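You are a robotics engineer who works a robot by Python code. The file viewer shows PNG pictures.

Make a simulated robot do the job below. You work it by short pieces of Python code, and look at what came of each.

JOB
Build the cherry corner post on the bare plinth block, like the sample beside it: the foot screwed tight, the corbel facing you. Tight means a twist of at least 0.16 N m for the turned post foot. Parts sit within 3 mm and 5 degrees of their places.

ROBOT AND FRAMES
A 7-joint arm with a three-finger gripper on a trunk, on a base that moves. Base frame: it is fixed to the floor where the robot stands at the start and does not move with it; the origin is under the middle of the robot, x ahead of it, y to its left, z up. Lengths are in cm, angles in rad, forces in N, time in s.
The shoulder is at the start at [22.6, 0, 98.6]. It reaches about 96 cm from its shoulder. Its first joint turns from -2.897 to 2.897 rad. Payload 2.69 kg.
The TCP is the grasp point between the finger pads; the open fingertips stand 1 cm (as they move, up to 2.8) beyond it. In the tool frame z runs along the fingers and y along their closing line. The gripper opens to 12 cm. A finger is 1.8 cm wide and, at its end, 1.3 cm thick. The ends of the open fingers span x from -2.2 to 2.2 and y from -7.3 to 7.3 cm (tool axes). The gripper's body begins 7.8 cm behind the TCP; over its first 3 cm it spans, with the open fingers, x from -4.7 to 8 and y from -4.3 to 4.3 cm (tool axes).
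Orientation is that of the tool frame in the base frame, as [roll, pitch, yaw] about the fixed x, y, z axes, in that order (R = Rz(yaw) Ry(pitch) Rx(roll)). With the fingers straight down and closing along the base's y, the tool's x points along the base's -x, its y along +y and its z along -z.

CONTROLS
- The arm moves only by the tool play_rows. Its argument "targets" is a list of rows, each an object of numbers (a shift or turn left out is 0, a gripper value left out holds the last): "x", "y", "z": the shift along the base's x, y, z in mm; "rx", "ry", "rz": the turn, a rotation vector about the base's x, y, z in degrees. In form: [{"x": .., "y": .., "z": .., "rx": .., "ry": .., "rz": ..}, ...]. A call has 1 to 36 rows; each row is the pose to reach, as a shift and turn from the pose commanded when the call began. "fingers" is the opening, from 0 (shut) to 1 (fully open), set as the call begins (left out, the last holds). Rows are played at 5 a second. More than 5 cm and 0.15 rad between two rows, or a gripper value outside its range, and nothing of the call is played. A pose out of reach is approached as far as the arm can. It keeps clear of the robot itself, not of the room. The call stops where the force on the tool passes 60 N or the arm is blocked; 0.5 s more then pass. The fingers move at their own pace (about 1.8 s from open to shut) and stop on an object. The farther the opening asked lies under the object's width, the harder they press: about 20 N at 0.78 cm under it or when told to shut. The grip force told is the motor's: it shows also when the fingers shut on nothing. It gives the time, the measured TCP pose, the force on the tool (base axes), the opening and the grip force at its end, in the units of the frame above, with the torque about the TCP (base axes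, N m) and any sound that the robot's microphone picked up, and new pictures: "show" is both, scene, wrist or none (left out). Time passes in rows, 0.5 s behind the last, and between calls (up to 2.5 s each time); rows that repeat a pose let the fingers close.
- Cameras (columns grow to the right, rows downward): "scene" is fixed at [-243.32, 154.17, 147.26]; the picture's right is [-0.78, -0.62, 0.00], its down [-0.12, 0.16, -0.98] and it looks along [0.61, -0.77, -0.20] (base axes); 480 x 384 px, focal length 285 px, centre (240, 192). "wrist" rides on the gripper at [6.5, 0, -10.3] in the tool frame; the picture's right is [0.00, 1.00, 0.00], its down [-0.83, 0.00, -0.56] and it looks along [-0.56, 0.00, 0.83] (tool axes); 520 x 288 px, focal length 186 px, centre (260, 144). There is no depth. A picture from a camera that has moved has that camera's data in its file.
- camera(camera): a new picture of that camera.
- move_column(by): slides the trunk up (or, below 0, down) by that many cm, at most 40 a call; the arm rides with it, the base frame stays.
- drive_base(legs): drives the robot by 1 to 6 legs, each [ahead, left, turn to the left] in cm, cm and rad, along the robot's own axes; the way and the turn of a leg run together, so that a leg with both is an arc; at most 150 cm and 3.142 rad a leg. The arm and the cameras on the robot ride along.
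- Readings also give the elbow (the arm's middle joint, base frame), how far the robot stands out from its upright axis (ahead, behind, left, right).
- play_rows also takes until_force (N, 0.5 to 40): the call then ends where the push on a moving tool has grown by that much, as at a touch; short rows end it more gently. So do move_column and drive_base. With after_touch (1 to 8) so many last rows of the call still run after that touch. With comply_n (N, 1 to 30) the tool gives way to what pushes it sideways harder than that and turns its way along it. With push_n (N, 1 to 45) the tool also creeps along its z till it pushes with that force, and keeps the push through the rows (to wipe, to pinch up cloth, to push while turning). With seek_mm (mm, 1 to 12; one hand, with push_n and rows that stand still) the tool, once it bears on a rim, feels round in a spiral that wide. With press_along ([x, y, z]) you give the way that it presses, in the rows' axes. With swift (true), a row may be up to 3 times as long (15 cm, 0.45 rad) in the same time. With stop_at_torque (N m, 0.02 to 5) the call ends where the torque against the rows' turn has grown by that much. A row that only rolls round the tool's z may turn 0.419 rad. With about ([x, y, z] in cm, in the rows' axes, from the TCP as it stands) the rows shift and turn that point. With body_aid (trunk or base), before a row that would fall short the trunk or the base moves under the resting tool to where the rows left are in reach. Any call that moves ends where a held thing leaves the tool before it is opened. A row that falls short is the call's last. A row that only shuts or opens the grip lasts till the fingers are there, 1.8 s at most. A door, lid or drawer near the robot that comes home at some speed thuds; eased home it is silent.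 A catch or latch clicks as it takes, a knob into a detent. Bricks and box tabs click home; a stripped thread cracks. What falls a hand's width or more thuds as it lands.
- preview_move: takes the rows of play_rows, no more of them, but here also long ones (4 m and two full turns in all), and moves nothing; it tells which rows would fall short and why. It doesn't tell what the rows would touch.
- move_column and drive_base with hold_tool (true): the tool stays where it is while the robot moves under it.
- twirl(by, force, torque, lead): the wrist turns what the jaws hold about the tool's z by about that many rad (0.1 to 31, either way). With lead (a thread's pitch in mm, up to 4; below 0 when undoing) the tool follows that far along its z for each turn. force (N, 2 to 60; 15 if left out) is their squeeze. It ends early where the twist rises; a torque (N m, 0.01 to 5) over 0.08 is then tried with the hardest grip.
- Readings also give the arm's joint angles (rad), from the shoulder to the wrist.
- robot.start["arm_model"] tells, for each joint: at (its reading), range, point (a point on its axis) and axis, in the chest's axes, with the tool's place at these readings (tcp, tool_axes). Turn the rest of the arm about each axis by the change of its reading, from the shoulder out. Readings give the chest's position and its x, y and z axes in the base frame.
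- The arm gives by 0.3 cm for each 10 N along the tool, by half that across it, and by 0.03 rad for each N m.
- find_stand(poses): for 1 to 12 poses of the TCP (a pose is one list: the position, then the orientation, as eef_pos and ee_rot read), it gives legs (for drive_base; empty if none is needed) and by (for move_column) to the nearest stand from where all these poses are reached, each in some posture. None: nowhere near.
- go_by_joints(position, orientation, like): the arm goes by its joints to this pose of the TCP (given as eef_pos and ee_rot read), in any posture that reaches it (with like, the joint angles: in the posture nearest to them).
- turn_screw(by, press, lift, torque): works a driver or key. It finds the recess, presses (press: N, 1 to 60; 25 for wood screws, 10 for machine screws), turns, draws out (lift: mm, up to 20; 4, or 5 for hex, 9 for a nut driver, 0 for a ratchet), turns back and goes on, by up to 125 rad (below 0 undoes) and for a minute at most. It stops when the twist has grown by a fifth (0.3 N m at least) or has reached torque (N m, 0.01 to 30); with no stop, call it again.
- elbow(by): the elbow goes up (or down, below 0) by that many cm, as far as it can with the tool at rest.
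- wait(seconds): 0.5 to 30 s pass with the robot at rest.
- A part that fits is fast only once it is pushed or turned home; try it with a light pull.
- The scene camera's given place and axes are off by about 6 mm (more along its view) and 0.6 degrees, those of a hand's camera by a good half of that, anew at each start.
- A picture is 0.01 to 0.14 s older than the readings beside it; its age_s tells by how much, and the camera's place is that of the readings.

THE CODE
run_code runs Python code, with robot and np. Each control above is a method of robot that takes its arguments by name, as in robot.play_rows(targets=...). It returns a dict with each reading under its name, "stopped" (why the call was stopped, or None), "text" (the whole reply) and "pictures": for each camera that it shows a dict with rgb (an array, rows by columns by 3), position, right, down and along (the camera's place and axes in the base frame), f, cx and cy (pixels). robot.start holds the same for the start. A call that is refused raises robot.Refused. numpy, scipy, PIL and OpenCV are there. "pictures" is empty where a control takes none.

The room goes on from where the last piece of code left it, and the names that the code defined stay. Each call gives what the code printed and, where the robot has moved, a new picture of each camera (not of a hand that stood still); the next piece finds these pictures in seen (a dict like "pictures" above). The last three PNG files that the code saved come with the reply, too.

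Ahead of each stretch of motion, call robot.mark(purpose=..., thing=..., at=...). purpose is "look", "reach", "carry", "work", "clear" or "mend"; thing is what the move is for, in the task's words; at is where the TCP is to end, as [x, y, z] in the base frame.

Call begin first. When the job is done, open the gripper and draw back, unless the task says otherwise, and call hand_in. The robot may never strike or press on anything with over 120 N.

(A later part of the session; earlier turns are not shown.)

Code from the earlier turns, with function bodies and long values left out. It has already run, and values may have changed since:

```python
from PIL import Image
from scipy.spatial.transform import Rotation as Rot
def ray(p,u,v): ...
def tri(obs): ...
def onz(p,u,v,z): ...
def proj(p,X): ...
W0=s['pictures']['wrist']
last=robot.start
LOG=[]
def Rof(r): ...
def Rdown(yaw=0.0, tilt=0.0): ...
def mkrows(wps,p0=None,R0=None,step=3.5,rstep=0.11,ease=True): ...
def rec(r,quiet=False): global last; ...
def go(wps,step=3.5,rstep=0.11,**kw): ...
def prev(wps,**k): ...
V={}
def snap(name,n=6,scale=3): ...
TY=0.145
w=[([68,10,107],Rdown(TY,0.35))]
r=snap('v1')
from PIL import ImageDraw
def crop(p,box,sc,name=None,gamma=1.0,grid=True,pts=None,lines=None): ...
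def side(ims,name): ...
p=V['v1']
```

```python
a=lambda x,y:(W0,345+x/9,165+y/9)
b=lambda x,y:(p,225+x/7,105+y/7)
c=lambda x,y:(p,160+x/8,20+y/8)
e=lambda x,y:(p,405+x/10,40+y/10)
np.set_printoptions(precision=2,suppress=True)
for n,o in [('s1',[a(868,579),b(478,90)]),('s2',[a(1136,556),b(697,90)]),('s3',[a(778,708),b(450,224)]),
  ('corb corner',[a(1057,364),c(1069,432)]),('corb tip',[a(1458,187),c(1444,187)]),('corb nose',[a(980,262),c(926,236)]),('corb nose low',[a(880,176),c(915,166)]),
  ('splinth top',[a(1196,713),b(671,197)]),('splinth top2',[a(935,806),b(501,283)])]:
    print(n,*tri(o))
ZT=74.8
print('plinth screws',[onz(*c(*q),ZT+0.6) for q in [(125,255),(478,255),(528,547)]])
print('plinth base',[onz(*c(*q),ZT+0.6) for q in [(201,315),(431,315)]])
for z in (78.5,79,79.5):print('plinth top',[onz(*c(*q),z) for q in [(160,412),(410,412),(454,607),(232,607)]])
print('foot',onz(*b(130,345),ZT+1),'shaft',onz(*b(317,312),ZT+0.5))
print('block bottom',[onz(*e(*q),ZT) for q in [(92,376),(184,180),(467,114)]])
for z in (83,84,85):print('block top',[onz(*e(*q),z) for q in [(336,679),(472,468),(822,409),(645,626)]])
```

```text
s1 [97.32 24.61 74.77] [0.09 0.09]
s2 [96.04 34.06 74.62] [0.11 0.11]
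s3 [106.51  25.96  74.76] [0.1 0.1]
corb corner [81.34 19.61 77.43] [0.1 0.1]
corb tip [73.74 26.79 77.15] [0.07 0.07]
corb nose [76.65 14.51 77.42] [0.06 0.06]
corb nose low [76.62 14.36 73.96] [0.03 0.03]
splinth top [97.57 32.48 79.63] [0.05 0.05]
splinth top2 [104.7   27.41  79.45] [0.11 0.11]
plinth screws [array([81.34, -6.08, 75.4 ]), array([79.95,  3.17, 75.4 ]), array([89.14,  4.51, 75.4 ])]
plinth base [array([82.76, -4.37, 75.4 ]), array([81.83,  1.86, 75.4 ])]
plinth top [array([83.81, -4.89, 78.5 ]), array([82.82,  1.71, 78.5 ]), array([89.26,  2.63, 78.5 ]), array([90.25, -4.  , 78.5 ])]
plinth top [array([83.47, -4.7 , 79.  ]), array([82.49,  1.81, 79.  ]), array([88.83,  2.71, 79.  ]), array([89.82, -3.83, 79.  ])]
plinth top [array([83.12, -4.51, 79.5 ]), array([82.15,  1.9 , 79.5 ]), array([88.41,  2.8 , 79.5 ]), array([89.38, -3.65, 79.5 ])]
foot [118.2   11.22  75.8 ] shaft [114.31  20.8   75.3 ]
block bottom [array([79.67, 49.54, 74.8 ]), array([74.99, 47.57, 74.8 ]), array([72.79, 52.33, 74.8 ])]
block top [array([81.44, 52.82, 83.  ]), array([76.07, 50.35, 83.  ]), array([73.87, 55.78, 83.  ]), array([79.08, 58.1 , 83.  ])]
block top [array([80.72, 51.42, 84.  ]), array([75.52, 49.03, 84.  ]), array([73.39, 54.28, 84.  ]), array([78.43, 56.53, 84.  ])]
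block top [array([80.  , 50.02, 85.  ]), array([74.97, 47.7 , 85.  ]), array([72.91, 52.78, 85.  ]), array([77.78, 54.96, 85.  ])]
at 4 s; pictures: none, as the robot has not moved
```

```python
from scipy.optimize import least_squares
AM=robot.start['arm_model']
AX=np.array(AM['axis']);AX/=np.linalg.norm(AX,axis=1)[:,None];PT=np.array(AM['point']);Q0=np.array(AM['at']);RG=np.array(AM['range'])
TA=np.array(AM['tool_axes']).T
def rod(a,t):
    K=np.array([[0,-a[2],a[1]],[a[2],0,-a[0]],[-a[1],a[0],0]]);return np.eye(3)+np.sin(t)*K+(1-np.cos(t))*K@K
def fk(q):
    R=np.eye(3);t=np.zeros(3);pts=[];axs=[]
    for i in range(7):
        pts.append(R@PT[i]+t);axs.append(R@AX[i])
        Ri=rod(AX[i],q[i]-Q0[i]);t=t+R@(PT[i]-Ri@PT[i]);R=R@Ri
    return R@np.array(AM['tcp'])+t,R@TA,np.array(pts),np.array(axs)
def fkw(r):
    t,R,pts,_=fk(r['joint angles']);C=np.array(r['chest axes']).T;c0=np.array(r['chest position'])
    return C@t+c0,Rot.from_matrix(C@R),pts@C.T+c0
t,R,pts=fkw(last);print(t,R.as_euler('xyz'),last['eef_pos'],pts[3])
print(fk(np.zeros(7))[:2],fk(np.zeros(7))[2:])
def ik(pos,Rt,stand,q0,dz=0):
    Rb=rod([0,0,1],stand[2]);c0=np.array([stand[0],stand[1],0])+Rb@np.array([12.55,0,98.55+dz])
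    P=Rb.T@(np.array(pos)-c0);Rm=Rb.T@Rt.as_matrix();q=np.array(q0,float)
    for it in range(80):
        t,R,pts,axs=fk(q)
        er=np.r_[(P-t)/30,Rot.from_matrix(Rm@R.T).as_rotvec()]
        J=np.vstack([np.cross(axs,t-pts).T/30,axs.T])
        Ji=J.T@np.linalg.inv(J@J.T+1e-3*np.eye(6))
        g=np.exp(-(q-RG[:,0])*4)-np.exp(-(RG[:,1]-q)*4)
        dq=Ji@er+((np.eye(7)-np.linalg.pinv(J)@J)@g*0.25 if it<65 else 0)
        dq*=min(1,0.5/max(np.abs(dq).max(),1e-9))
        q=np.clip(q+dq,RG[:,0],RG[:,1])
    ok=np.linalg.norm(er)<3e-3
    return ok,q,min((q-RG[:,0]).min(),(RG[:,1]-q).min()),Rb@pts[3]+c0
rng=np.random.default_rng(0)
def allik(pos,Rt,stand,dz=0,n=14):
    out=[]
    for i in range(n):
        ok,q,mg,el=ik(pos,Rt,stand,rng.uniform(RG[:,0],RG[:,1])*0.8,dz)
        if ok and not any(np.abs(q-o[0]).max()<0.5 for o in out): out.append((q,mg,el))
    return out
Xt=np.array([np.cos(TY),np.sin(TY),0]);Yt=np.array([-np.sin(TY),np.cos(TY),0]);Zt=np.array([0,0,1.])
Rins=Rot.from_matrix(np.array([Xt,Zt,-Yt]).T)
poses={'foot':([119,11.3,78],Rdown(TY)),'stud':([85.7,-.9,84],Rdown(TY)),'shaft':([115.5,21,90],Rdown(TY)),'block':([76.4,51.4,83],Rdown(0.385)),
'blockset':([85.7,-.9,112],Rdown(TY)),'corbel':([76.8,22.4,76],Rdown(-2.33)),'ins_hi':([81.8,-1.5,115],Rins),'ins_lo':([81.8,-1.5,105],Rins)}
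for stand in [(29,8,TY),(26.5,25,-0.15)]:
    print(stand)
    for n,(P,R) in poses.items():
        for q,mg,el in allik(P,R,stand,3): print('  ',n,q,round(mg,2),el)
```

```text
[ 68.07  10.01 106.89] [-3.14  0.35 -3.  ] [68.03, 10.11, 106.96] [ 46.11 -21.58 115.47]
(array([ 10.01,   0.01, -95.54]), array([[-1.,  0.,  0.],
       [ 0.,  1.,  0.],
       [-0.,  0., -1.]])) (array([[ 10.  ,   0.  ,  10.  ],
       [ 10.  ,   0.  ,   0.  ],
       [ 10.  ,   0.  , -10.8 ],
       [ 13.53,   0.  , -36.  ],
       [ 10.  ,   0.01, -47.51],
       [ 10.  ,   0.  , -72.  ],
       [ 10.  ,   0.01, -79.  ]]), array([[ 0.,  0., -1.],
       [-0., -1.,  0.],
       [ 0.,  0., -1.],
       [-0., -1., -0.],
       [ 0.,  0., -1.],
       [-0., -1., -0.],
       [ 0.,  0., -1.]]))
(29, 8, 0.145)
   foot [-0.31  1.61  1.65  0.92 -1.65 -1.53 -0.6 ] 0.48 [ 85.14  24.   102.68]
   foot [-0.31  1.59  1.62  0.92  1.52  1.55  2.54] 0.46 [ 85.14  24.04 102.23]
   foot [ 0.6   1.59 -1.6   0.92 -1.54  1.56 -2.83] 0.17 [ 85.16  -1.49 101.98]
   foot [ 0.4   1.18 -0.61  0.92  0.6  -1.96  0.11] 0.05 [85.16  4.55 90.69]
   foot [ 0.6   1.57 -1.57  0.92  1.57 -1.57  0.31] 0.44 [ 85.16  -1.49 101.58]
   stud [-0.66  1.71  1.46  2.26  1.39  1.57  1.53] 0.3 [ 78.44  34.54 107.07]
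   stud [ 1.63  1.71 -1.45  2.26  1.75 -1.57  0.64] 0.3 [ 57.81 -23.92 106.89]
   shaft [-0.53  1.78  1.56  1.04 -1.74 -1.68 -0.51] 0.32 [ 80.94  30.65 108.92]
   shaft [ 0.52  1.78 -1.57  1.04  1.75 -1.68  0.53] 0.33 [ 85.34   1.54 109.01]
   shaft [-0.53  1.77  1.56  1.04  1.4   1.68  2.63] 0.32 [ 80.95  30.66 108.86]
   block [ 0.09  1.7  -1.53  1.9   1.7  -1.57  1.57] 0.44 [ 86.76  16.75 106.17]
   block [ 0.09  1.7  -1.53  1.9  -1.44  1.56 -1.57] 0.44 [ 86.74  16.74 106.37]
   blockset [ 1.59  2.07 -0.97  1.82  2.24 -1.94  0.52] 0.06 [ 58.2  -18.85 120.38]
   blockset [-0.62  2.07  0.98  1.82  0.89  1.94  1.66] 0.07 [ 75.34  30.4  120.64]
   blockset [-0.62  2.07  0.97  1.82 -2.24 -1.94 -1.49] 0.06 [ 75.56  30.36 120.4 ]
   corbel [-1.54  1.61  1.66  2.55  1.62  1.49 -1.68] 0.02 [ 50.84  47.41 102.53]
   corbel [ 1.    1.62 -1.66  2.55  1.52 -1.48 -2.26] 0.02 [ 77.54 -13.61 102.86]
   corbel [ 1.    1.62 -1.66  2.55 -1.62  1.48  0.88] 0.02 [ 77.54 -13.6  103.06]
   corbel [ 1.6  -1.12 -1.64  2.55  1.79  1.98 -1.61] 0.02 [51.06 43.93 86.04]
   ins_hi [-0.51  0.82  0.27  2.42 -1.88 -1.35  1.56] 0.15 [74.67 27.97 79.56]
   ins_hi [-0.51  0.82  0.28  2.42  1.26  1.35 -1.59] 0.15 [74.65 27.99 79.56]
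   ins_hi [ 2.14 -1.05 -2.39  2.42  1.    0.94 -1.37] 0.1 [66.82 39.97 85.95]
   ins_hi [-1.24  1.31  0.97  2.42  0.65  0.69 -1.06] 0.15 [60.66 45.4  94.1 ]
   ins_hi [ 0.12  0.84 -0.33  2.42  1.44  1.8  -1.69] 0.15 [80.23 13.21 79.91]
   ins_lo [-1.43  1.3   1.35  2.5   0.53  0.62 -0.63] 0.06 [54.71 46.12 92.54]
   ins_lo [-0.39  0.44  0.17  2.5   1.33  1.55 -1.36] 0.06 [67.59 20.21 70.52]
   ins_lo [ 1.96 -0.77 -2.12  2.5   1.09  1.04 -1.16] 0.06 [60.58 36.12 76.97]
   ins_lo [-1.5   1.98  1.58  2.5   2.46 -0.69 -2.6 ] 0.06 [ 52.39  44.42 115.96]
   ins_lo [-0.45  0.45  0.24  2.5  -1.82 -1.52  1.79] 0.06 [67.24 21.12 70.61]
   ins_lo [-2.62 -0.6   2.35  2.5   1.47  2.   -1.44] 0.0 [73.01  5.4  73.21]
(26.5, 25, -0.15)
   foot [-0.28  1.46  1.21  0.59 -1.21 -1.68 -0.57] 0.33 [84.85 22.96 98.97]
   foot [ 0.29  1.59 -1.64  0.59  1.64 -1.55  0.  ] 0.46 [ 82.87   9.51 102.06]
   stud [-0.63  1.71  1.5   2.04  1.41  1.57  1.43] 0.44 [ 81.93  35.08 106.97]
   stud [-0.63  1.71  1.49  2.04 -1.73 -1.58 -1.71] 0.43 [ 81.96  35.08 106.8 ]
   stud [ 1.43  1.67 -1.47  2.04 -1.44  1.62 -2.81] 0.19 [ 52.11 -14.17 105.47]
   stud [ 1.43  1.71 -1.49  2.04  1.73 -1.58  0.32] 0.43 [ 52.   -14.02 106.77]
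   shaft [-0.6   1.75  1.54  0.91 -1.7  -1.71 -0.61] 0.3 [ 82.15  33.95 108.18]
   shaft [ 0.32  1.76 -1.55  0.91 -1.44  1.7  -2.84] 0.16 [ 81.88   8.68 108.34]
   shaft [ 0.32  1.76 -1.56  0.91  1.72 -1.7   0.3 ] 0.31 [ 81.86   8.7  108.49]
   shaft [-0.6   1.77  1.57  0.91  1.41  1.69  2.53] 0.32 [ 82.05  33.93 108.69]
   block [-2.05  1.69  1.5   2.13 -1.71 -1.56 -0.62] 0.43 [ 40.59  56.54 106.24]
   block [ 0.1   1.7  -1.5   2.14 -1.42  1.56 -1.64] 0.43 [ 84.19  16.08 106.51]
   block [ 0.1   1.7  -1.5   2.14  1.72 -1.56  1.5 ] 0.43 [ 84.22  16.09 106.33]
   block [-2.05  1.69  1.49  2.14  1.43  1.57  2.52] 0.43 [ 40.6   56.58 105.93]
   blockset [ 1.36  2.08 -1.11  1.61  2.14 -1.95  0.19] 0.06 [ 53.82  -8.84 120.39]
   blockset [ 1.33  2.02 -1.06  1.61 -1.05  2.01 -2.92] 0.0 [ 54.87  -9.61 118.74]
   blockset [-0.56  2.08  1.11  1.61 -2.14 -1.95 -1.58] 0.06 [ 78.18  31.08 120.4 ]
   blockset [-0.57  2.08  1.11  1.61  1.    1.95  1.57] 0.06 [ 78.04  31.15 120.59]
   corbel [ 1.69 -1.12 -1.64  2.54 -1.35 -1.98  1.15] 0.03 [60.93 51.96 86.02]
   corbel [-1.44  1.62  1.66  2.54  1.62  1.48 -2.06] 0.03 [ 62.06  55.25 103.02]
   corbel [-2.05 -1.12  1.64  2.54 -1.79  1.98  0.42] 0.03 [62.58 -8.01 86.07]
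   ins_hi [-1.43  1.83  1.21  2.4   2.85 -0.25  2.99] 0.01 [ 61.68  53.74 112.11]
   ins_hi [-0.54  0.85  0.37  2.4   1.6   1.3  -1.65] 0.16 [76.29 31.47 80.21]
   ins_hi [ 2.21 -1.06 -2.39  2.4   1.44  0.91 -1.63] 0.1 [73.58 42.93 86.04]
   ins_hi [ 2.21 -1.05 -2.39  2.4  -1.7  -0.92  1.51] 0.1 [73.6  42.88 86.01]
   ins_hi [-1.41  1.76  1.19  2.4   0.03  0.24 -0.45] 0.16 [ 62.73  53.98 109.79]
   ins_hi [-1.17  1.32  0.98  2.4   1.22  0.58 -1.51] 0.16 [69.7  50.29 94.48]
   ins_lo [-0.97  0.65  0.86  2.49  1.56  1.09 -1.39] 0.08 [66.89 36.98 74.25]
   ins_lo [-1.41  1.68  1.49  2.49 -0.33  0.2   0.2 ] 0.08 [ 63.1   54.56 105.94]
   ins_lo [ 2.03 -0.78 -2.12  2.49  1.5   0.93 -1.38] 0.08 [66.53 41.6  77.16]
   ins_lo [-1.38  1.44  1.4   2.49  0.82  0.27 -0.89] 0.08 [64.1  54.13 97.37]
   ins_lo [ 2.04 -0.77 -2.12  2.49 -1.64 -0.94  1.76] 0.08 [66.55 41.46 77.05]
   ins_lo [-0.26  0.45  0.11  2.49 -1.45 -1.5   1.77] 0.08 [67.4  23.26 70.58]
at 4 s; pictures: none, as the robot has not moved
```

```python
robot.mark(purpose='reach',thing='turned post foot',at=[119,11.3,77.5])
rec(robot.drive_base(legs=[[29,0,0]]))
snap('v2');
```

```text
clock: 6.3
eef_pos: [96.57, 10.16, 106.99]
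ee_rot: [3.14, 0.348, -2.995]
wrist_force: [-0.5, -0.8, 0.0]
ft_torque: [0.01, 0.04, -0.03]
finger_gap: 12.03
finger_force: 0.1
joint angles: [0.84, 2.009, -1.04, 1.845, 1.859, -1.724, 1.009]
elbow: [74.75, -21.73, 115.62]
trunk travel left (down, up): [-56.3, 5.0]
robot x, y, heading: [28.56, -0.13, -0.0]
stands out: [70.3, 30.6, 30.6, 30.6]
chest position: [41.2, 0.04, 98.72]
chest axes: [[1.0, 0.0017, -0.0003], [-0.0017, 1.0, 0.0], [0.0003, 0.0, 1.0]]
at 6 s; pictures: scene, wrist, v2.png
```

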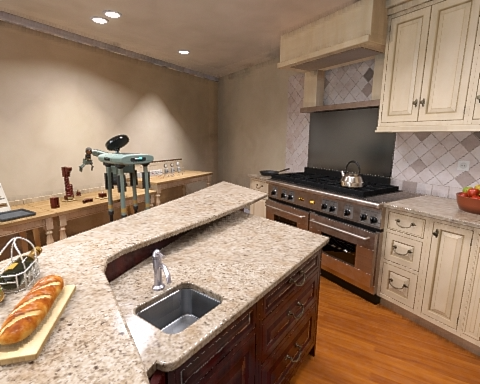

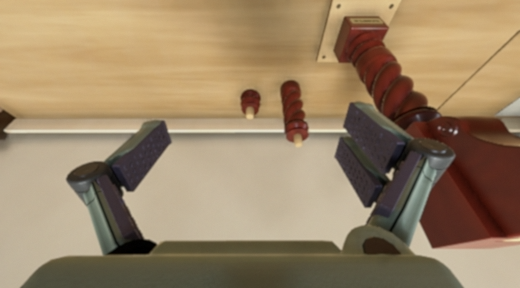

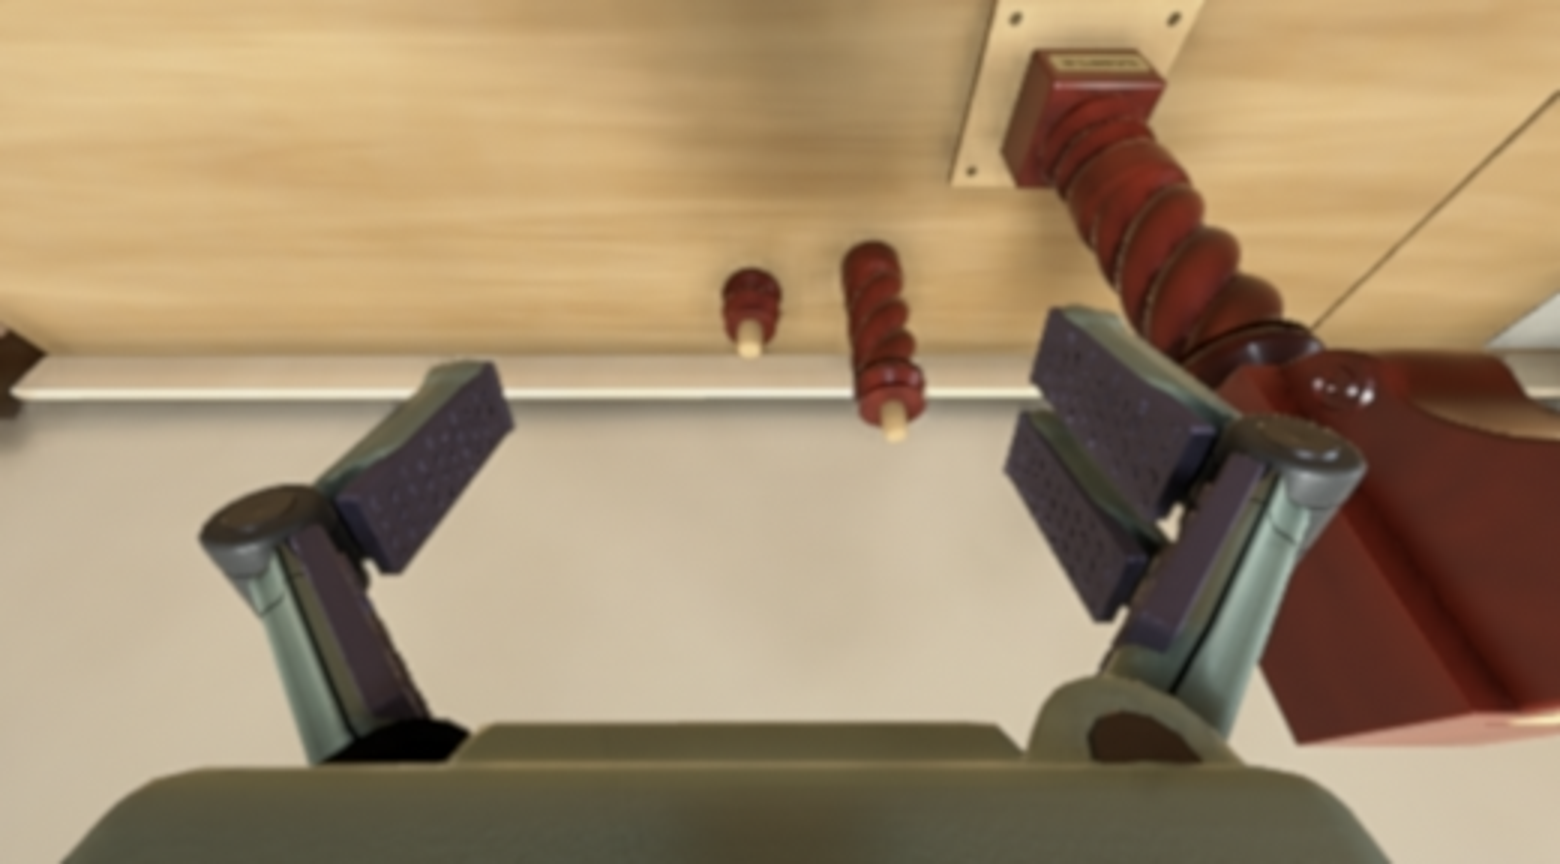

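```python
p2=V['v2']
crop(p2,(230,70,320,155),12,'a.png',0.7)
g=lambda x,y:(p2,x/3,y/3)
for n,o in [('s1',[a(868,579),b(478,90),g(1016,18)]),('s2',[a(1136,556),b(697,90),g(1174,18)]),('s3',[a(778,708),b(450,224),g(972,171)]),
 ('foot dowel',[b(123,457),g(749,348)]),('shaft dowel',[b(330,636),g(896,432)])]:
    print(n,*tri(o))
# lines along the table: intersect the two planes
def line(o1,o2):
    A=[];B=[]
    for q in (o1,o2):
        o,d=ray(*q);n=np.cross(d,Yt);A.append([n@Xt,n[2]]);B.append(n@o)
    return np.linalg.solve(A,B)
print('table back',line(b(200,415),g(650,353)),'rail top',line(b(200,486),g(650,394)))
print(np.array([119,11.3,0])@Xt)
```

```text
s1 [96.98 24.39 74.99] [0.11 0.18 0.1 ]
s2 [95.59 33.68 74.94] [0.14 0.21 0.12]
s3 [106.28  25.82  74.88] [0.09 0.14 0.06]
foot dowel [119.88  11.21  81.72] [0.09 0.09]
shaft dowel [115.47  20.96  92.46] [0.12 0.12]
table back [128.16  74.6 ] rail top [130.07  78.4 ]
119.38396725454392
at 6 s; pictures: a.png
```

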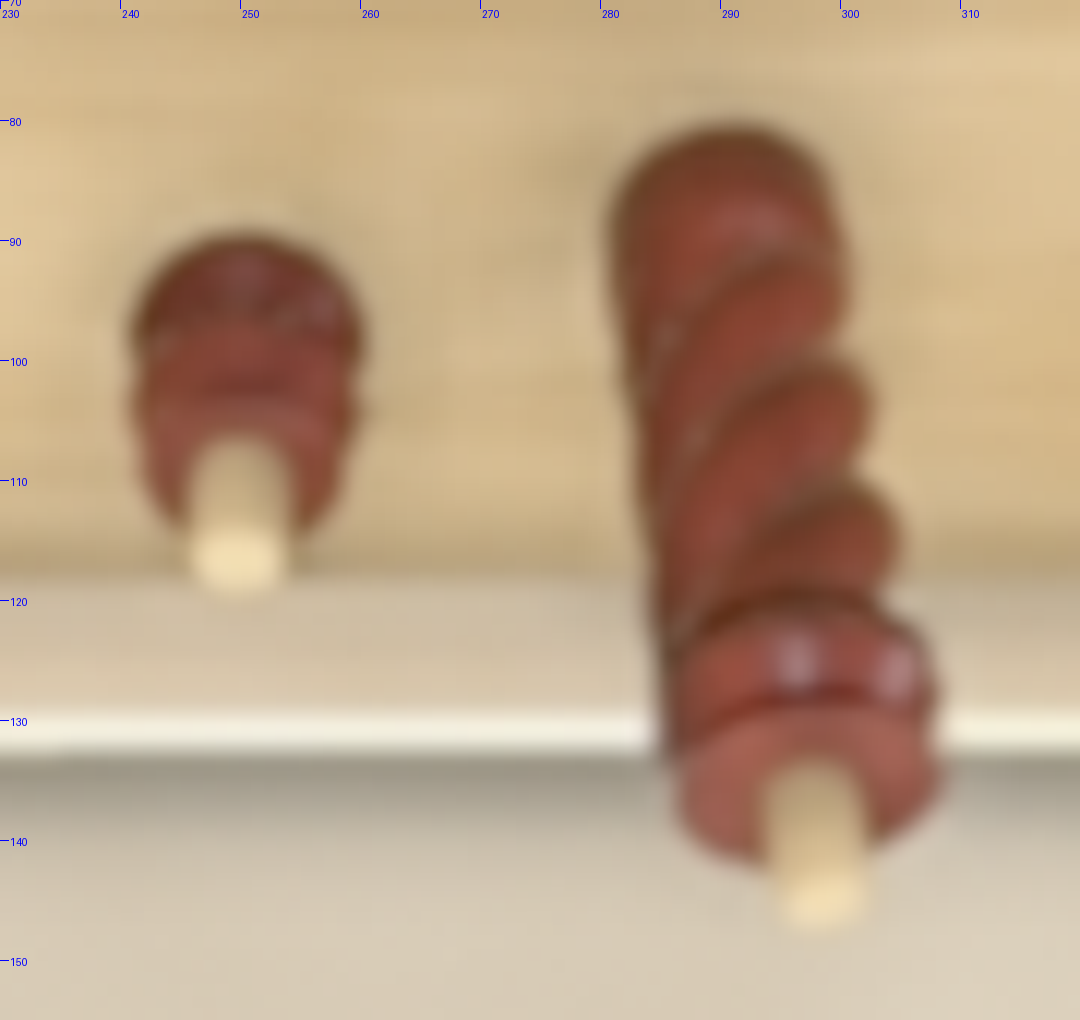

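```python
w=[([112,9.5,97],Rdown(TY,0.08)),([118.8,10.8,88.5],Rdown(TY))]
prev(w)
go(w,step=3.0,fingers=0.6)
snap('v3');
```

```text
every row is in reach
clock: 9.1
eef_pos: [118.78, 10.85, 88.73]
ee_rot: [3.137, 0.001, -2.997]
wrist_force: [-1.1, 0.2, -0.3]
ft_torque: [0.01, 0.03, -0.02]
finger_gap: 7.24
finger_force: 0.1
joint angles: [0.215, 1.751, -1.494, 0.726, 1.639, -1.754, 0.382]
elbow: [86.38, -3.55, 105.44]
joints allow a turn about the tool's z of: [2.618, -3.316]
trunk travel left (down, up): [-56.3, 5.0]
robot x, y, heading: [28.61, 0.23, 0.001]
stands out: [95.2, 30.6, 30.6, 30.6]
chest position: [41.24, 0.04, 98.73]
chest axes: [[1.0, 0.0017, 0.0], [-0.0017, 1.0, 0.0], [0.0, 0.0, 1.0]]
at 9 s; pictures: scene, wrist, v3.png
```

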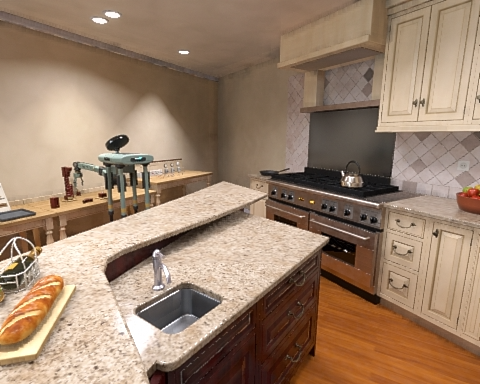

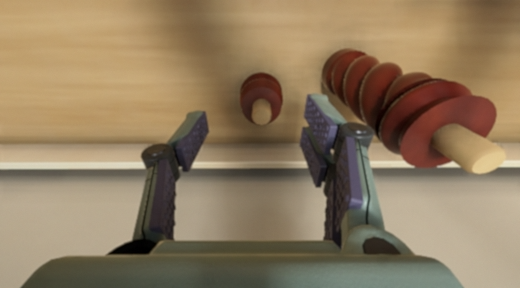

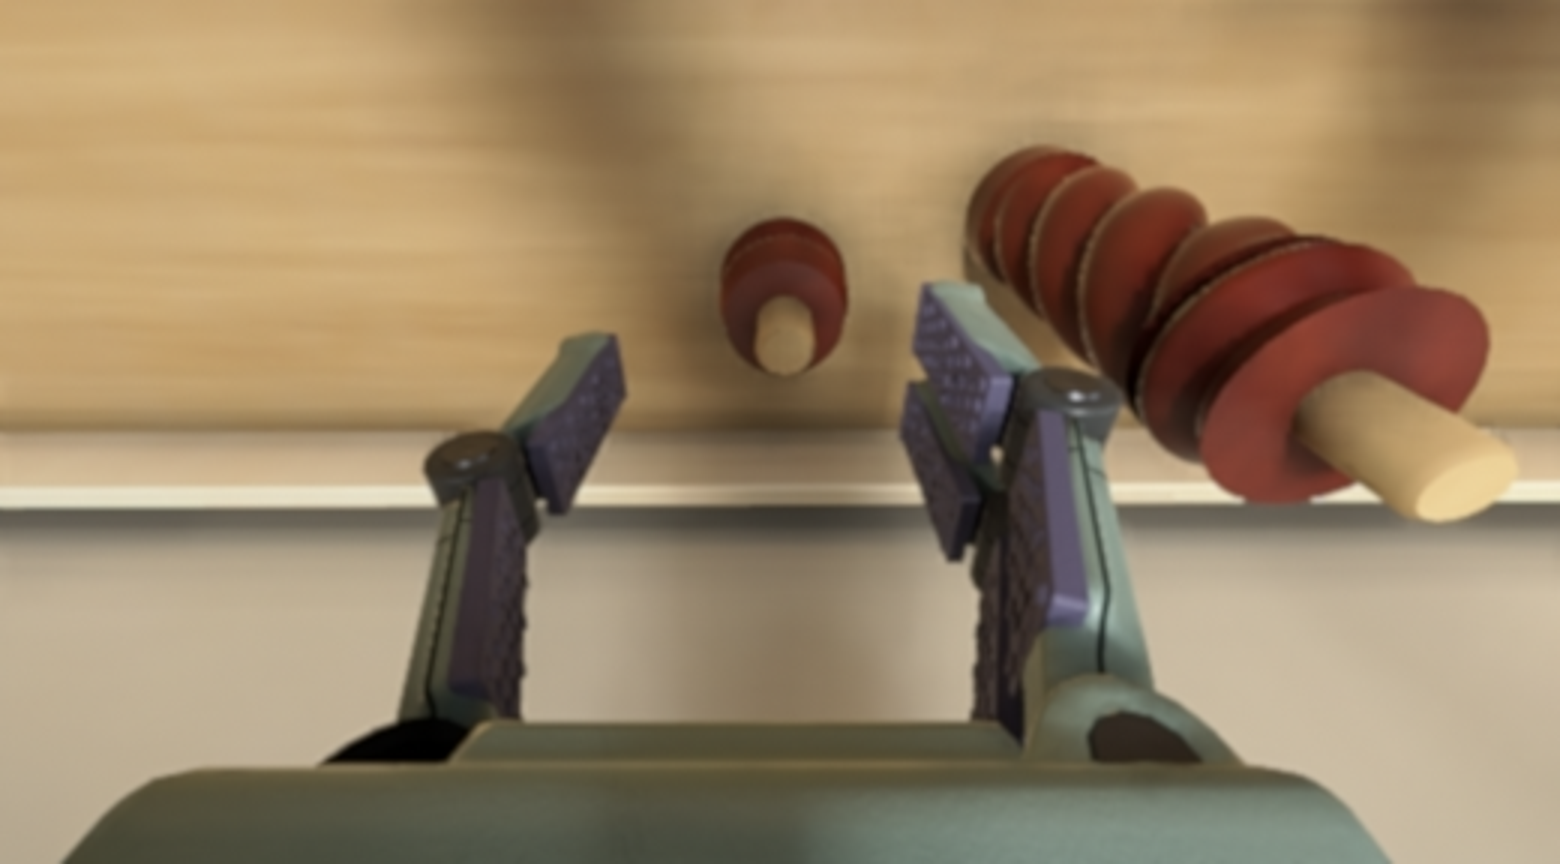

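```python
p3=V['v3']
side([crop(V['v2'],(105,110,180,210),10,None,0.6),crop(V['v2'],(328,98,412,212),10,None,0.6)],'a.png')
side([crop(p3,(165,100,220,190),12,None,0.6),crop(p3,(292,88,347,192),12,None,0.6)],'b.png')
crop(p3,(230,65,295,135),14,'c.png',0.6)
```

```text
at 9 s; pictures: a.png, b.png, c.png
```

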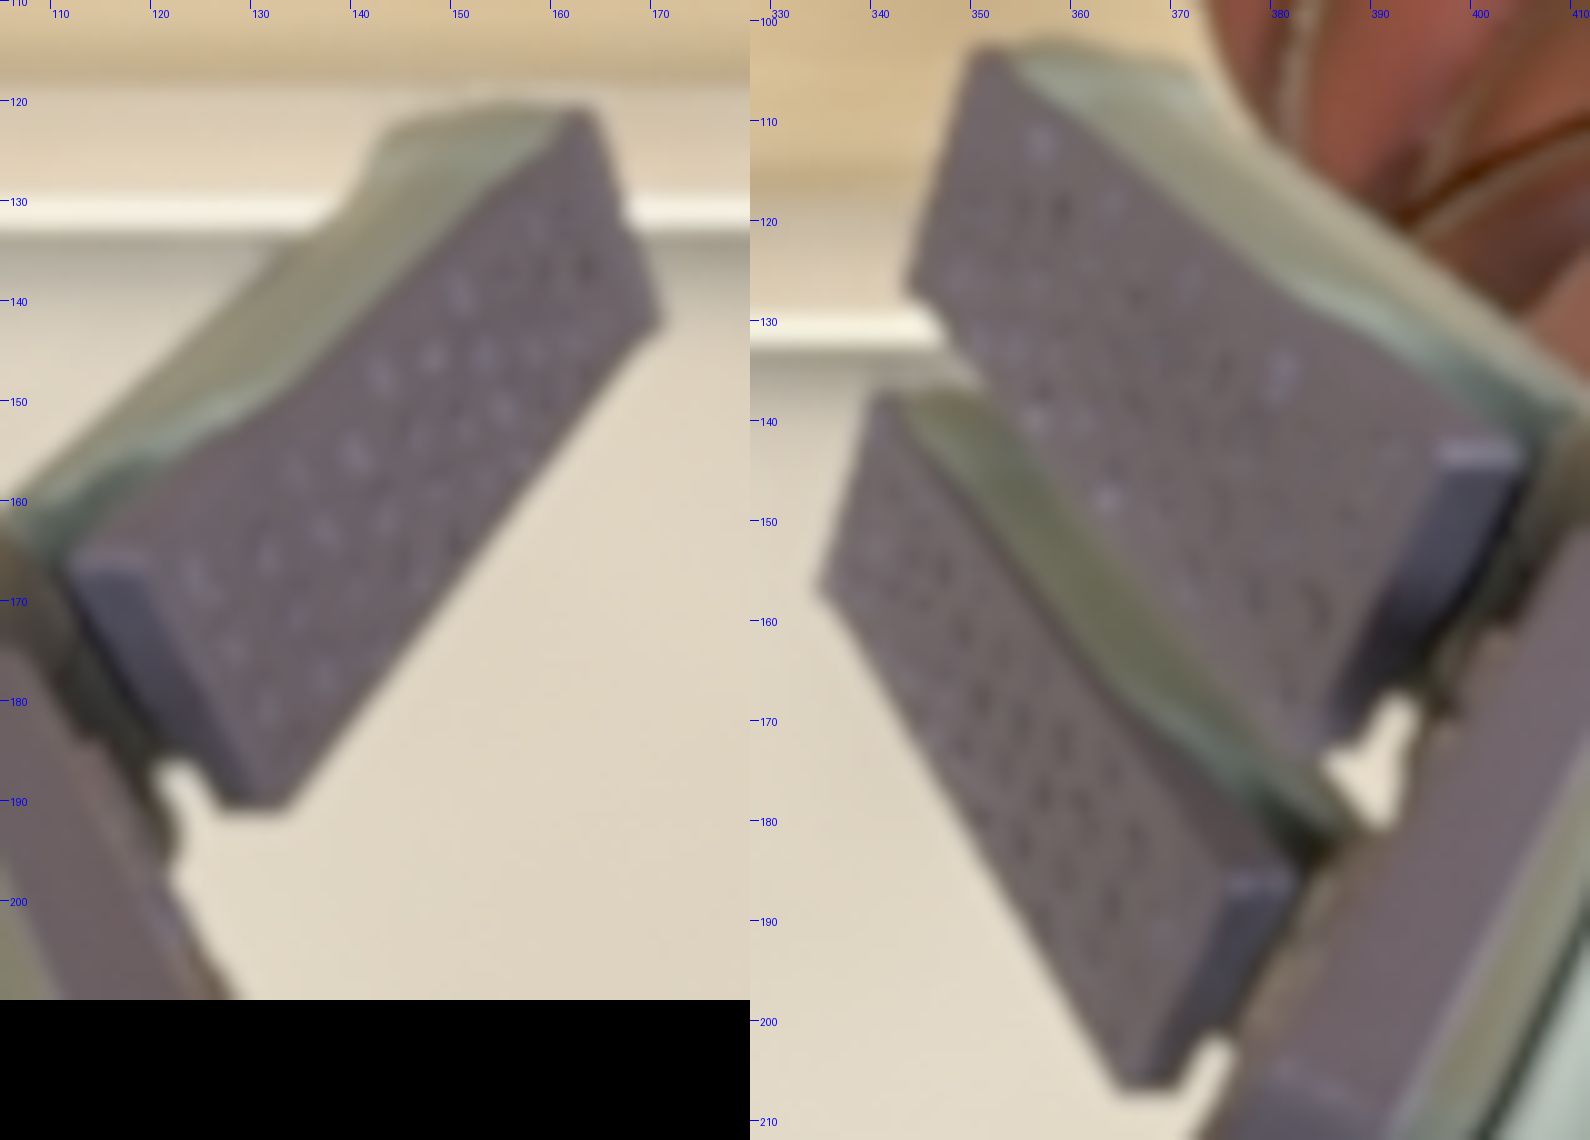

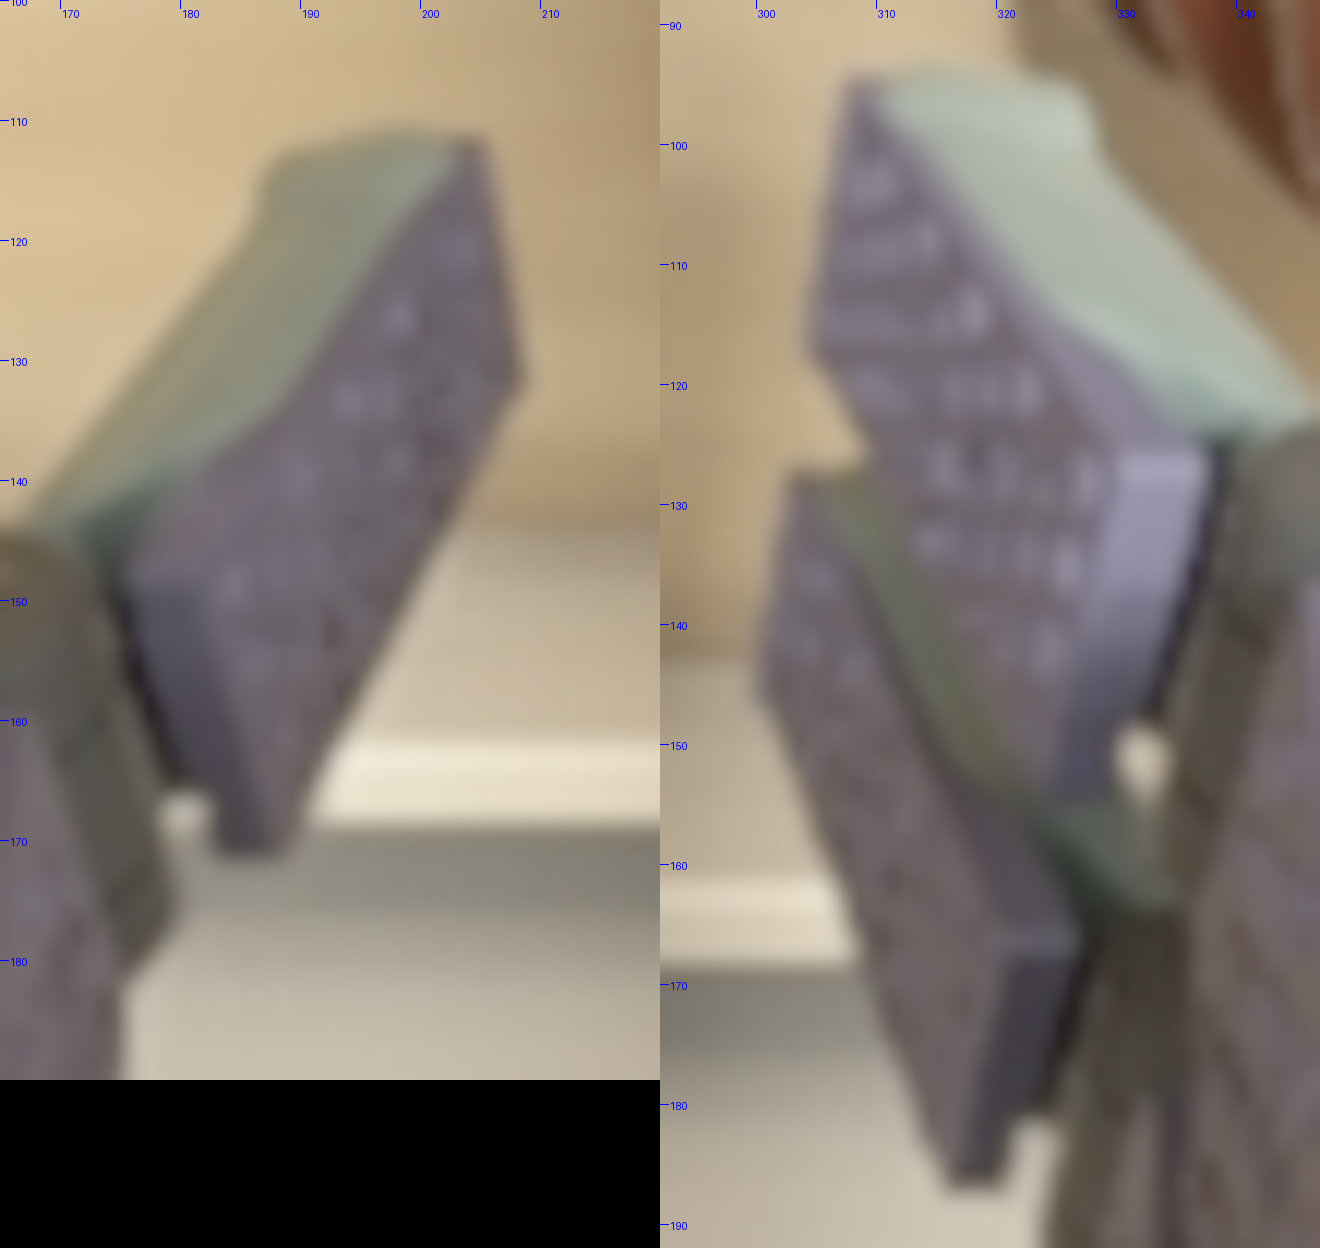

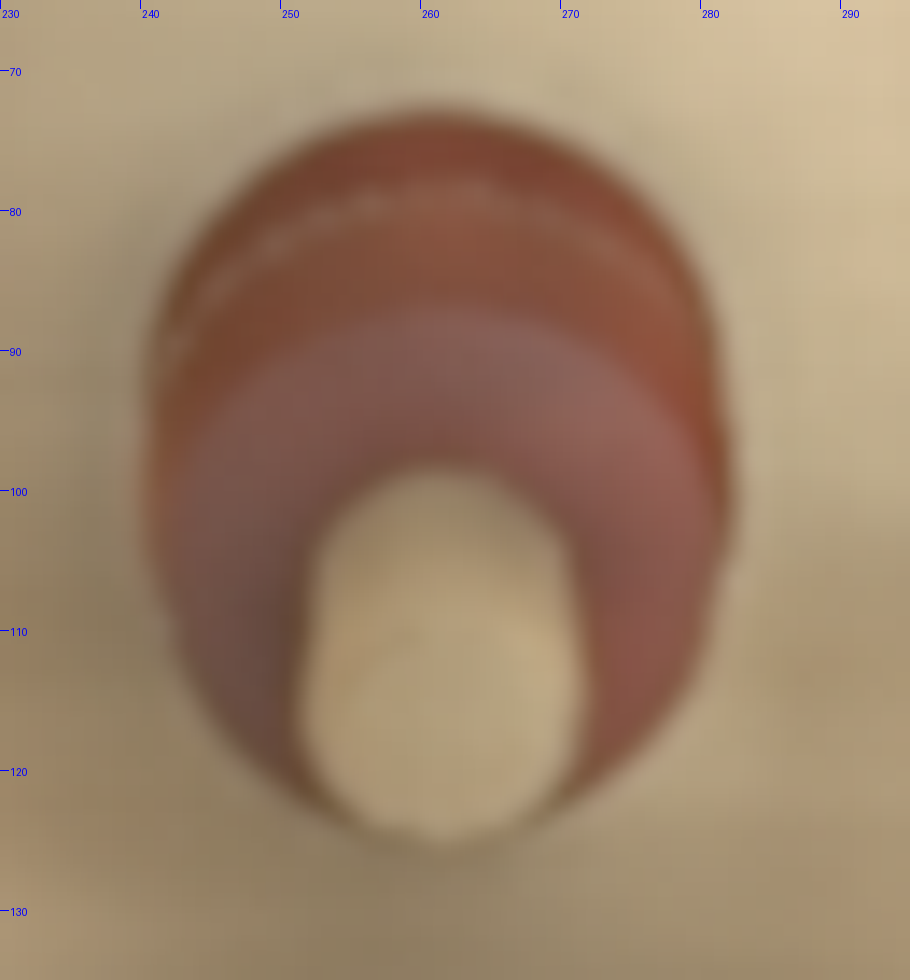

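```python
np.set_printoptions(precision=3,suppress=True)
for n in ('v1','v2','v3'):
    q=V[n];R=q['R'].inv();print(n,R.apply(q['position']-q['tcp']),R.apply(q['right']),R.apply(q['along']))
for r,q in zip([robot.start]+LOG,[W0,V['v1'],V['v2'],V['v3']]):
    t,R,_=fkw(r);R=R.inv();print('fk',t-np.array(r['eef_pos']),R.apply(q['position']-t),R.apply(q['right']),R.apply(q['along']))
# (finger index 0 thumb,1 near,-1 far ; side +1 near/-1 far ; root 0/1 ; u ; v)
PAD={12.03:[(0,1,0,164.4,120.4),(0,-1,0,172,142.4),(0,1,1,119.5,166),(0,-1,1,133.7,191.7),(1,1,0,350.2,102.2),(1,-1,0,343.1,127.1),(1,1,1,397.2,143),(-1,1,0,340,137),(-1,-1,0,334.3,156.7),(-1,1,1,375.8,186),(-1,-1,1,364.7,207.8)],
7.24:[(0,1,0,205.4,111),(0,-1,0,209.2,132.1),(0,1,1,181.5,148.3),(0,-1,1,188.8,171.8),(1,1,0,307.4,94),(1,-1,0,303.8,116.9),(1,1,1,330.5,126.1),(-1,1,0,302.7,126.8),(-1,-1,0,299.75,145.5),(-1,1,1,321,166.3),(-1,-1,1,315.75,187.5)]}
ang=np.arctan2(0.5565,0.831)
CN=np.array([[0,1,0],[-np.cos(ang),0,-np.sin(ang)],[-np.sin(ang),0,np.cos(ang)]])
def camtool(x):
    M=Rot.from_rotvec(x[3:6]).apply(CN)
    return dict(position=np.array([6.45,0,-10.3])+x[:3],right=M[0],down=M[1],along=M[2],f=186.2,cx=260.,cy=144.)
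def padres(x):
    C=camtool(x);w,d,L,z1,z2,dg=x[6:12];out=[]
    for (gp,o),zt in zip(PAD.items(),(z1,z2)):
        for fi,sd,ro,u,v in o:
            X=[fi*d+sd*w,(gp+dg)/2*(1 if fi else -1),zt-ro*L]
            out+=list((proj(C,X)-[u,v])/0.4)
    return np.r_[out,x[:3]/0.25,x[3:6]/0.005,(w-.9)/.05,(d+w-2.2)/.05,(z1-1)/.1,dg/.1]
sol=least_squares(padres,[0,0,0,0,0,0,.9,1.3,4,1,2.4,0])
print(sol.x,np.sqrt(np.diag(np.linalg.inv(sol.jac.T@sol.jac))));print(sol.fun)
```

```text
v1 [  6.336  -0.138 -10.319] [ 0.007  1.    -0.001] [-0.556  0.005  0.832]
v2 [  6.586  -0.044 -10.357] [0.005 1.    0.   ] [-0.555  0.002  0.832]
v3 [  6.427  -0.026 -10.257] [ 0.005  1.    -0.001] [-0.554  0.004  0.832]
fk [ 0.035  0.096 -0.079] [  6.367  -0.096 -10.408] [0.002 1.    0.   ] [-0.557  0.001  0.83 ]
fk [ 0.04  -0.097 -0.067] [  6.348  -0.025 -10.385] [ 0.005  1.    -0.002] [-0.556  0.004  0.831]
fk [0.037 0.001 0.124] [  6.644  -0.029 -10.265] [0.006 1.    0.002] [-0.554  0.002  0.833]
fk [ 0.1   -0.051  0.031] [  6.527   0.04  -10.22 ] [ 0.005  1.    -0.001] [-0.555  0.004  0.832]
[ 0.015  0.244 -0.225 -0.006  0.013 -0.005  0.88   1.298  4.865  1.036
  2.553  0.318] [0.034 0.033 0.105 0.002 0.002 0.002 0.007 0.01  0.03  0.093 0.097 0.046]
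[-0.176 -1.135 -2.656 -1.592  0.367  0.015 -0.36   1.985 -0.421 -0.019
  0.405 -1.9   -1.492 -0.703  0.968 -1.012  1.556 -1.528 -0.064 -0.194
  0.463  1.772 -1.118  0.43  -2.058 -1.077  3.313 -1.712  1.731  1.959
  1.451  1.275  2.079  0.396 -1.969  0.161  1.239 -0.177  1.729 -0.569
 -1.968  0.487 -1.657  1.885  0.06   0.978 -0.898 -1.186  2.536 -1.073
 -0.401 -0.45   0.359  3.18 ]
at 9 s; pictures: none, as the robot has not moved
```

```python
def padres2(x,sk=0.05):
    C=camtool(x);w,d,L,z1,z2,dg,t1,t2,k,y1,y2=x[6:17];out=[]
    for (gp,o),zt,tt,yy in zip(PAD.items(),(z1,z2),(t1,t2),(y1,y2)):
        for fi,sd,ro,u,v in o:
            X=[fi*d+sd*w,yy+((gp+dg)/2+ro*tt)*(1 if fi else -1),zt-ro*L]
            q=proj(C,X)-[260,144];q=q*(1+k*(q@q)/186.2**2)+[260,144]
            out+=list((q-[u,v])/0.4)
    return np.r_[out,x[:3]/0.25,x[3:6]/0.005,(w-.9)/.05,(d+w-2.2)/.05,(z1-1)/.1,dg/.1,t1/.2,t2/.2,k/sk,y1/.03,y2/.03]
for sk in (1e-5,0.05):
    sol=least_squares(padres2,[0,0,0,0,0,0,.9,1.3,4,1,2.4,0,0,0,0,0,0],args=(sk,))
    print(sol.x,'\n',np.sqrt(np.diag(np.linalg.inv(sol.jac.T@sol.jac))),sol.cost);print(sol.fun.round(1))
```

```text
[ 0.152  0.32   0.041 -0.001 -0.005 -0.002  0.881  1.302  4.646  0.994
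  2.488  0.086  0.143  0.165 -0.    -0.002 -0.003] 
 [0.053 0.043 0.11  0.002 0.003 0.002 0.008 0.011 0.037 0.093 0.097 0.057
 0.023 0.017 0.    0.022 0.022] 8.30761869906267
[ 0.7  0.2 -1.  -0.2 -0.2  0.1  0.1  0.5 -0.2  0.1  0.  -1.1 -0.2 -0.
  0.3  0.2  0.6 -0.2 -0.1 -0.6  0.1  0.2  0.7  0.7  0.2 -0.5  0.2 -1.8
 -0.4  0.9 -0.1  0.5  0.4  0.4  0.3  0.1 -0.5  0.2  0.   0.  -0.4 -0.1
 -0.3  0.5  0.6  1.3  0.2 -0.3 -1.1 -0.4 -0.4 -0.3 -0.1  0.9  0.7  0.8
 -0.  -0.1 -0.1]
[ 0.135  0.321  0.061 -0.001 -0.005 -0.002  0.88   1.302  4.645  0.99
  2.487  0.079  0.151  0.163 -0.007 -0.002 -0.002] 
 [0.067 0.043 0.122 0.002 0.004 0.002 0.008 0.011 0.037 0.094 0.097 0.059
 0.03  0.018 0.018 0.022 0.022] 8.22967142044208
[ 0.7  0.3 -1.  -0.1 -0.1  0.1  0.1  0.5 -0.4  0.1 -0.  -1.  -0.2  0.1
  0.3  0.3  0.6 -0.2  0.  -0.6  0.1  0.2  0.6  0.7  0.1 -0.5  0.2 -1.8
 -0.4  1.  -0.2  0.4  0.4  0.3  0.3 -0.  -0.4  0.2  0.1  0.  -0.4 -0.
 -0.3  0.6  0.5  1.3  0.2 -0.3 -1.  -0.4 -0.4 -0.4 -0.1  0.8  0.8  0.8
 -0.1 -0.1 -0.1]
at 9 s; pictures: none, as the robot has not moved
```

```python
XC=least_squares(padres2,[0,0,0,0,0,0,.9,1.3,4,1,2.4,0,0,0,0,0,0],args=(1e-5,)).x[:6]
V['v0']=dict(W0);
for n,r in zip(['v0','v1','v2','v3'],[robot.start]+LOG):V[n]['r']=r
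GOFF=np.array([6.45,-0.04,-10.32]);GM=Rot.from_matrix(np.array([[0.005,1,-0.0005],np.cross([-0.555,0.003,0.832],[0.005,1,-0.0005]),[-0.555,0.003,0.832]]).T)
def toolpose(q):
    r=q['r'];t1=np.array(r['eef_pos']);R1=Rof(r);t2,R2,_=fkw(r)
    R3=Rot.from_matrix(np.array([q['right'],q['down'],q['along']]).T)*GM.inv()
    R=Rot.concatenate([R1,R2,R3]).mean([1,1,1.5]);t3=q['position']-R.apply(GOFF)
    return (t1+t2*0.7+t3)/2.7,R
def cal(n):
    q=V[n];t,R=toolpose(q);C=camtool(XC)
    return dict(position=t+R.apply(C['position']),right=R.apply(C['right']),down=R.apply(C['down']),along=R.apply(C['along']),f=186.2,cx=260.,cy=144.,rgb=q['rgb'],tcp=t,R=R)
_snap=snap
def snap(name,n=6,scale=3):
    _snap(name,n,scale);V[name]['r']=last;return cal(name)
c0,c1,c2,c3=[cal(n) for n in ('v0','v1','v2','v3')]
a=lambda x,y:(c0,345+x/9,165+y/9)
b=lambda x,y:(c1,225+x/7,105+y/7)
c=lambda x,y:(c1,160+x/8,20+y/8)
e=lambda x,y:(c1,405+x/10,40+y/10)
g=lambda x,y:(c2,x/3,y/3)
np.set_printoptions(precision=2,suppress=True)
for n,o in [('s1',[a(868,579),b(478,90),g(1016,18)]),('s2',[a(1136,556),b(697,90),g(1174,18)]),('s3',[a(778,708),b(450,224),g(972,171)]),
 ('foot dowel',[b(123,457),(c2,230+238/12,70+560/12),(c3,230+442/14,65+725/14)]),('shaft dowel',[b(330,636),(c2,230+822/12,70+897/12),(c3,1467/3,487/3)])]:
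    print(n,*tri(o))
print('table back',line(g(650,353),(c3,100,143.3)))
def circ(c,r,n=48):
    t=np.linspace(0,2*np.pi,n);return np.array(c)+r*np.c_[np.cos(t),np.sin(t),0*t]
def fitcirc(P):
    P=np.array(P);A=np.c_[2*P[:,:2],np.ones(len(P))];s=np.linalg.lstsq(A,(P[:,:2]**2).sum(1),rcond=None)[0];return s[:2],np.sqrt(s[2]+s[:2]@s[:2])
h=lambda x,y:(c3,230+x/14,65+y/14)
for z in (78.5,79,79.5):print(z,'top face',fitcirc([onz(*h(*q),z) for q in [(440,305),(280,360),(600,358),(172,520),(715,520),(200,712),(685,700),(300,797),(585,792)]]))
for z in (75,75.5):print(z,'low bead',fitcirc([onz(*h(*q),z) for q in [(435,105),(300,140),(570,138),(185,250),(680,245),(150,340),(718,335)]]))
for z in (77,77.5):print(z,'up bead',fitcirc([onz(*h(*q),z) for q in [(437,185),(280,235),(600,235),(143,480),(738,480)]]))
for z in (89.5,90,90.5):print(z,'shaft top',fitcirc([onz(c3,x/3,y/3,z) for x,y in [(1420,287),(1489,345),(1270,502),(1200,440),(1300,325),(1230,380)]]))
print(c3['tcp'],c3['R'].as_euler('xyz'))
```

```text
s1 [97.09 24.74 75.27] [0.06 0.04 0.05]
s2 [95.73 34.02 75.23] [0.06 0.07 0.05]
s3 [106.35  26.12  75.25] [0.04 0.01 0.04]
foot dowel [120.5   11.6   81.63] [0.04 0.01 0.05]
shaft dowel [116.12  21.41  92.43] [0.06 0.07 0.02]
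table back [129.33  73.89]
78.5 top face (array([120.74,  11.72]), np.float64(2.3244964646894877))
79 top face (array([120.53,  11.68]), np.float64(2.2677209060781283))
79.5 top face (array([120.32,  11.64]), np.float64(2.210945347472575))
75 low bead (array([120.41,  11.65]), np.float64(2.6996608175165777))
75.5 low bead (array([120.24,  11.62]), np.float64(2.6433496664541978))
77 up bead (array([120.49,  11.69]), np.float64(2.605829214645662))
77.5 up bead (array([120.3 ,  11.66]), np.float64(2.546527452171704))
89.5 shaft top (array([116.44,  22.11]), np.float64(2.500436051662055))
90 shaft top (array([116.22,  21.48]), np.float64(2.3684301540864983))
90.5 shaft top (array([115.99,  20.85]), np.float64(2.2364242565096495))
[118.81  10.84  88.71] [ 3.14  0.   -3.  ]
at 9 s; pictures: none, as the robot has not moved
```

```python
def go(wps,step=3.5,rstep=0.11,frm=None,extra=None,**kw):
    rows=mkrows(wps,p0=None if frm is None else frm['tcp'],R0=None if frm is None else frm['R'],step=step,rstep=rstep)
    if extra: rows+=[rows[-1]]*extra
    assert len(rows)<=36,len(rows)
    return rec(robot.play_rows(targets=rows,**kw))
w=[([120.48,11.65,84],Rdown(TY)),([120.48,11.65,78.0],Rdown(TY))]
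prev(w)
robot.mark(purpose='reach',thing='turned post foot',at=[120.5,11.65,78])
go(w,step=2.0,frm=c3)
c4=snap('v4');print(c4['tcp'])
crop(c4,(170,85,350,240),6,'a.png',0.7,lines=[proj(c4,circ([120.48,11.65,79.1],2.26)),proj(c4,circ([120.48,11.65,81.6],0.95))])
```

```text
every row is in reach
clock: 11.0
eef_pos: [120.49, 11.71, 77.78]
ee_rot: [-3.139, -0.001, -2.997]
wrist_force: [-0.1, 0.8, 0.3]
ft_torque: [-0.01, -0.01, 0.01]
finger_gap: 7.24
finger_force: 0.1
joint angles: [0.171, 1.607, -1.557, 0.672, 1.578, -1.607, 0.358]
elbow: [87.26, -2.73, 100.01]
joints allow a turn about the tool's z of: [2.618, -3.316]
trunk travel left (down, up): [-56.3, 5.0]
robot x, y, heading: [28.61, 0.23, 0.001]
stands out: [96.8, 30.6, 30.6, 30.6]
chest position: [41.24, 0.04, 98.77]
chest axes: [[1.0, 0.0017, -0.0001], [-0.0017, 1.0, 0.0], [0.0001, 0.0, 1.0]]
[120.52  11.62  77.84]
at 11 s; pictures: scene, wrist, v4.png, a.png
```

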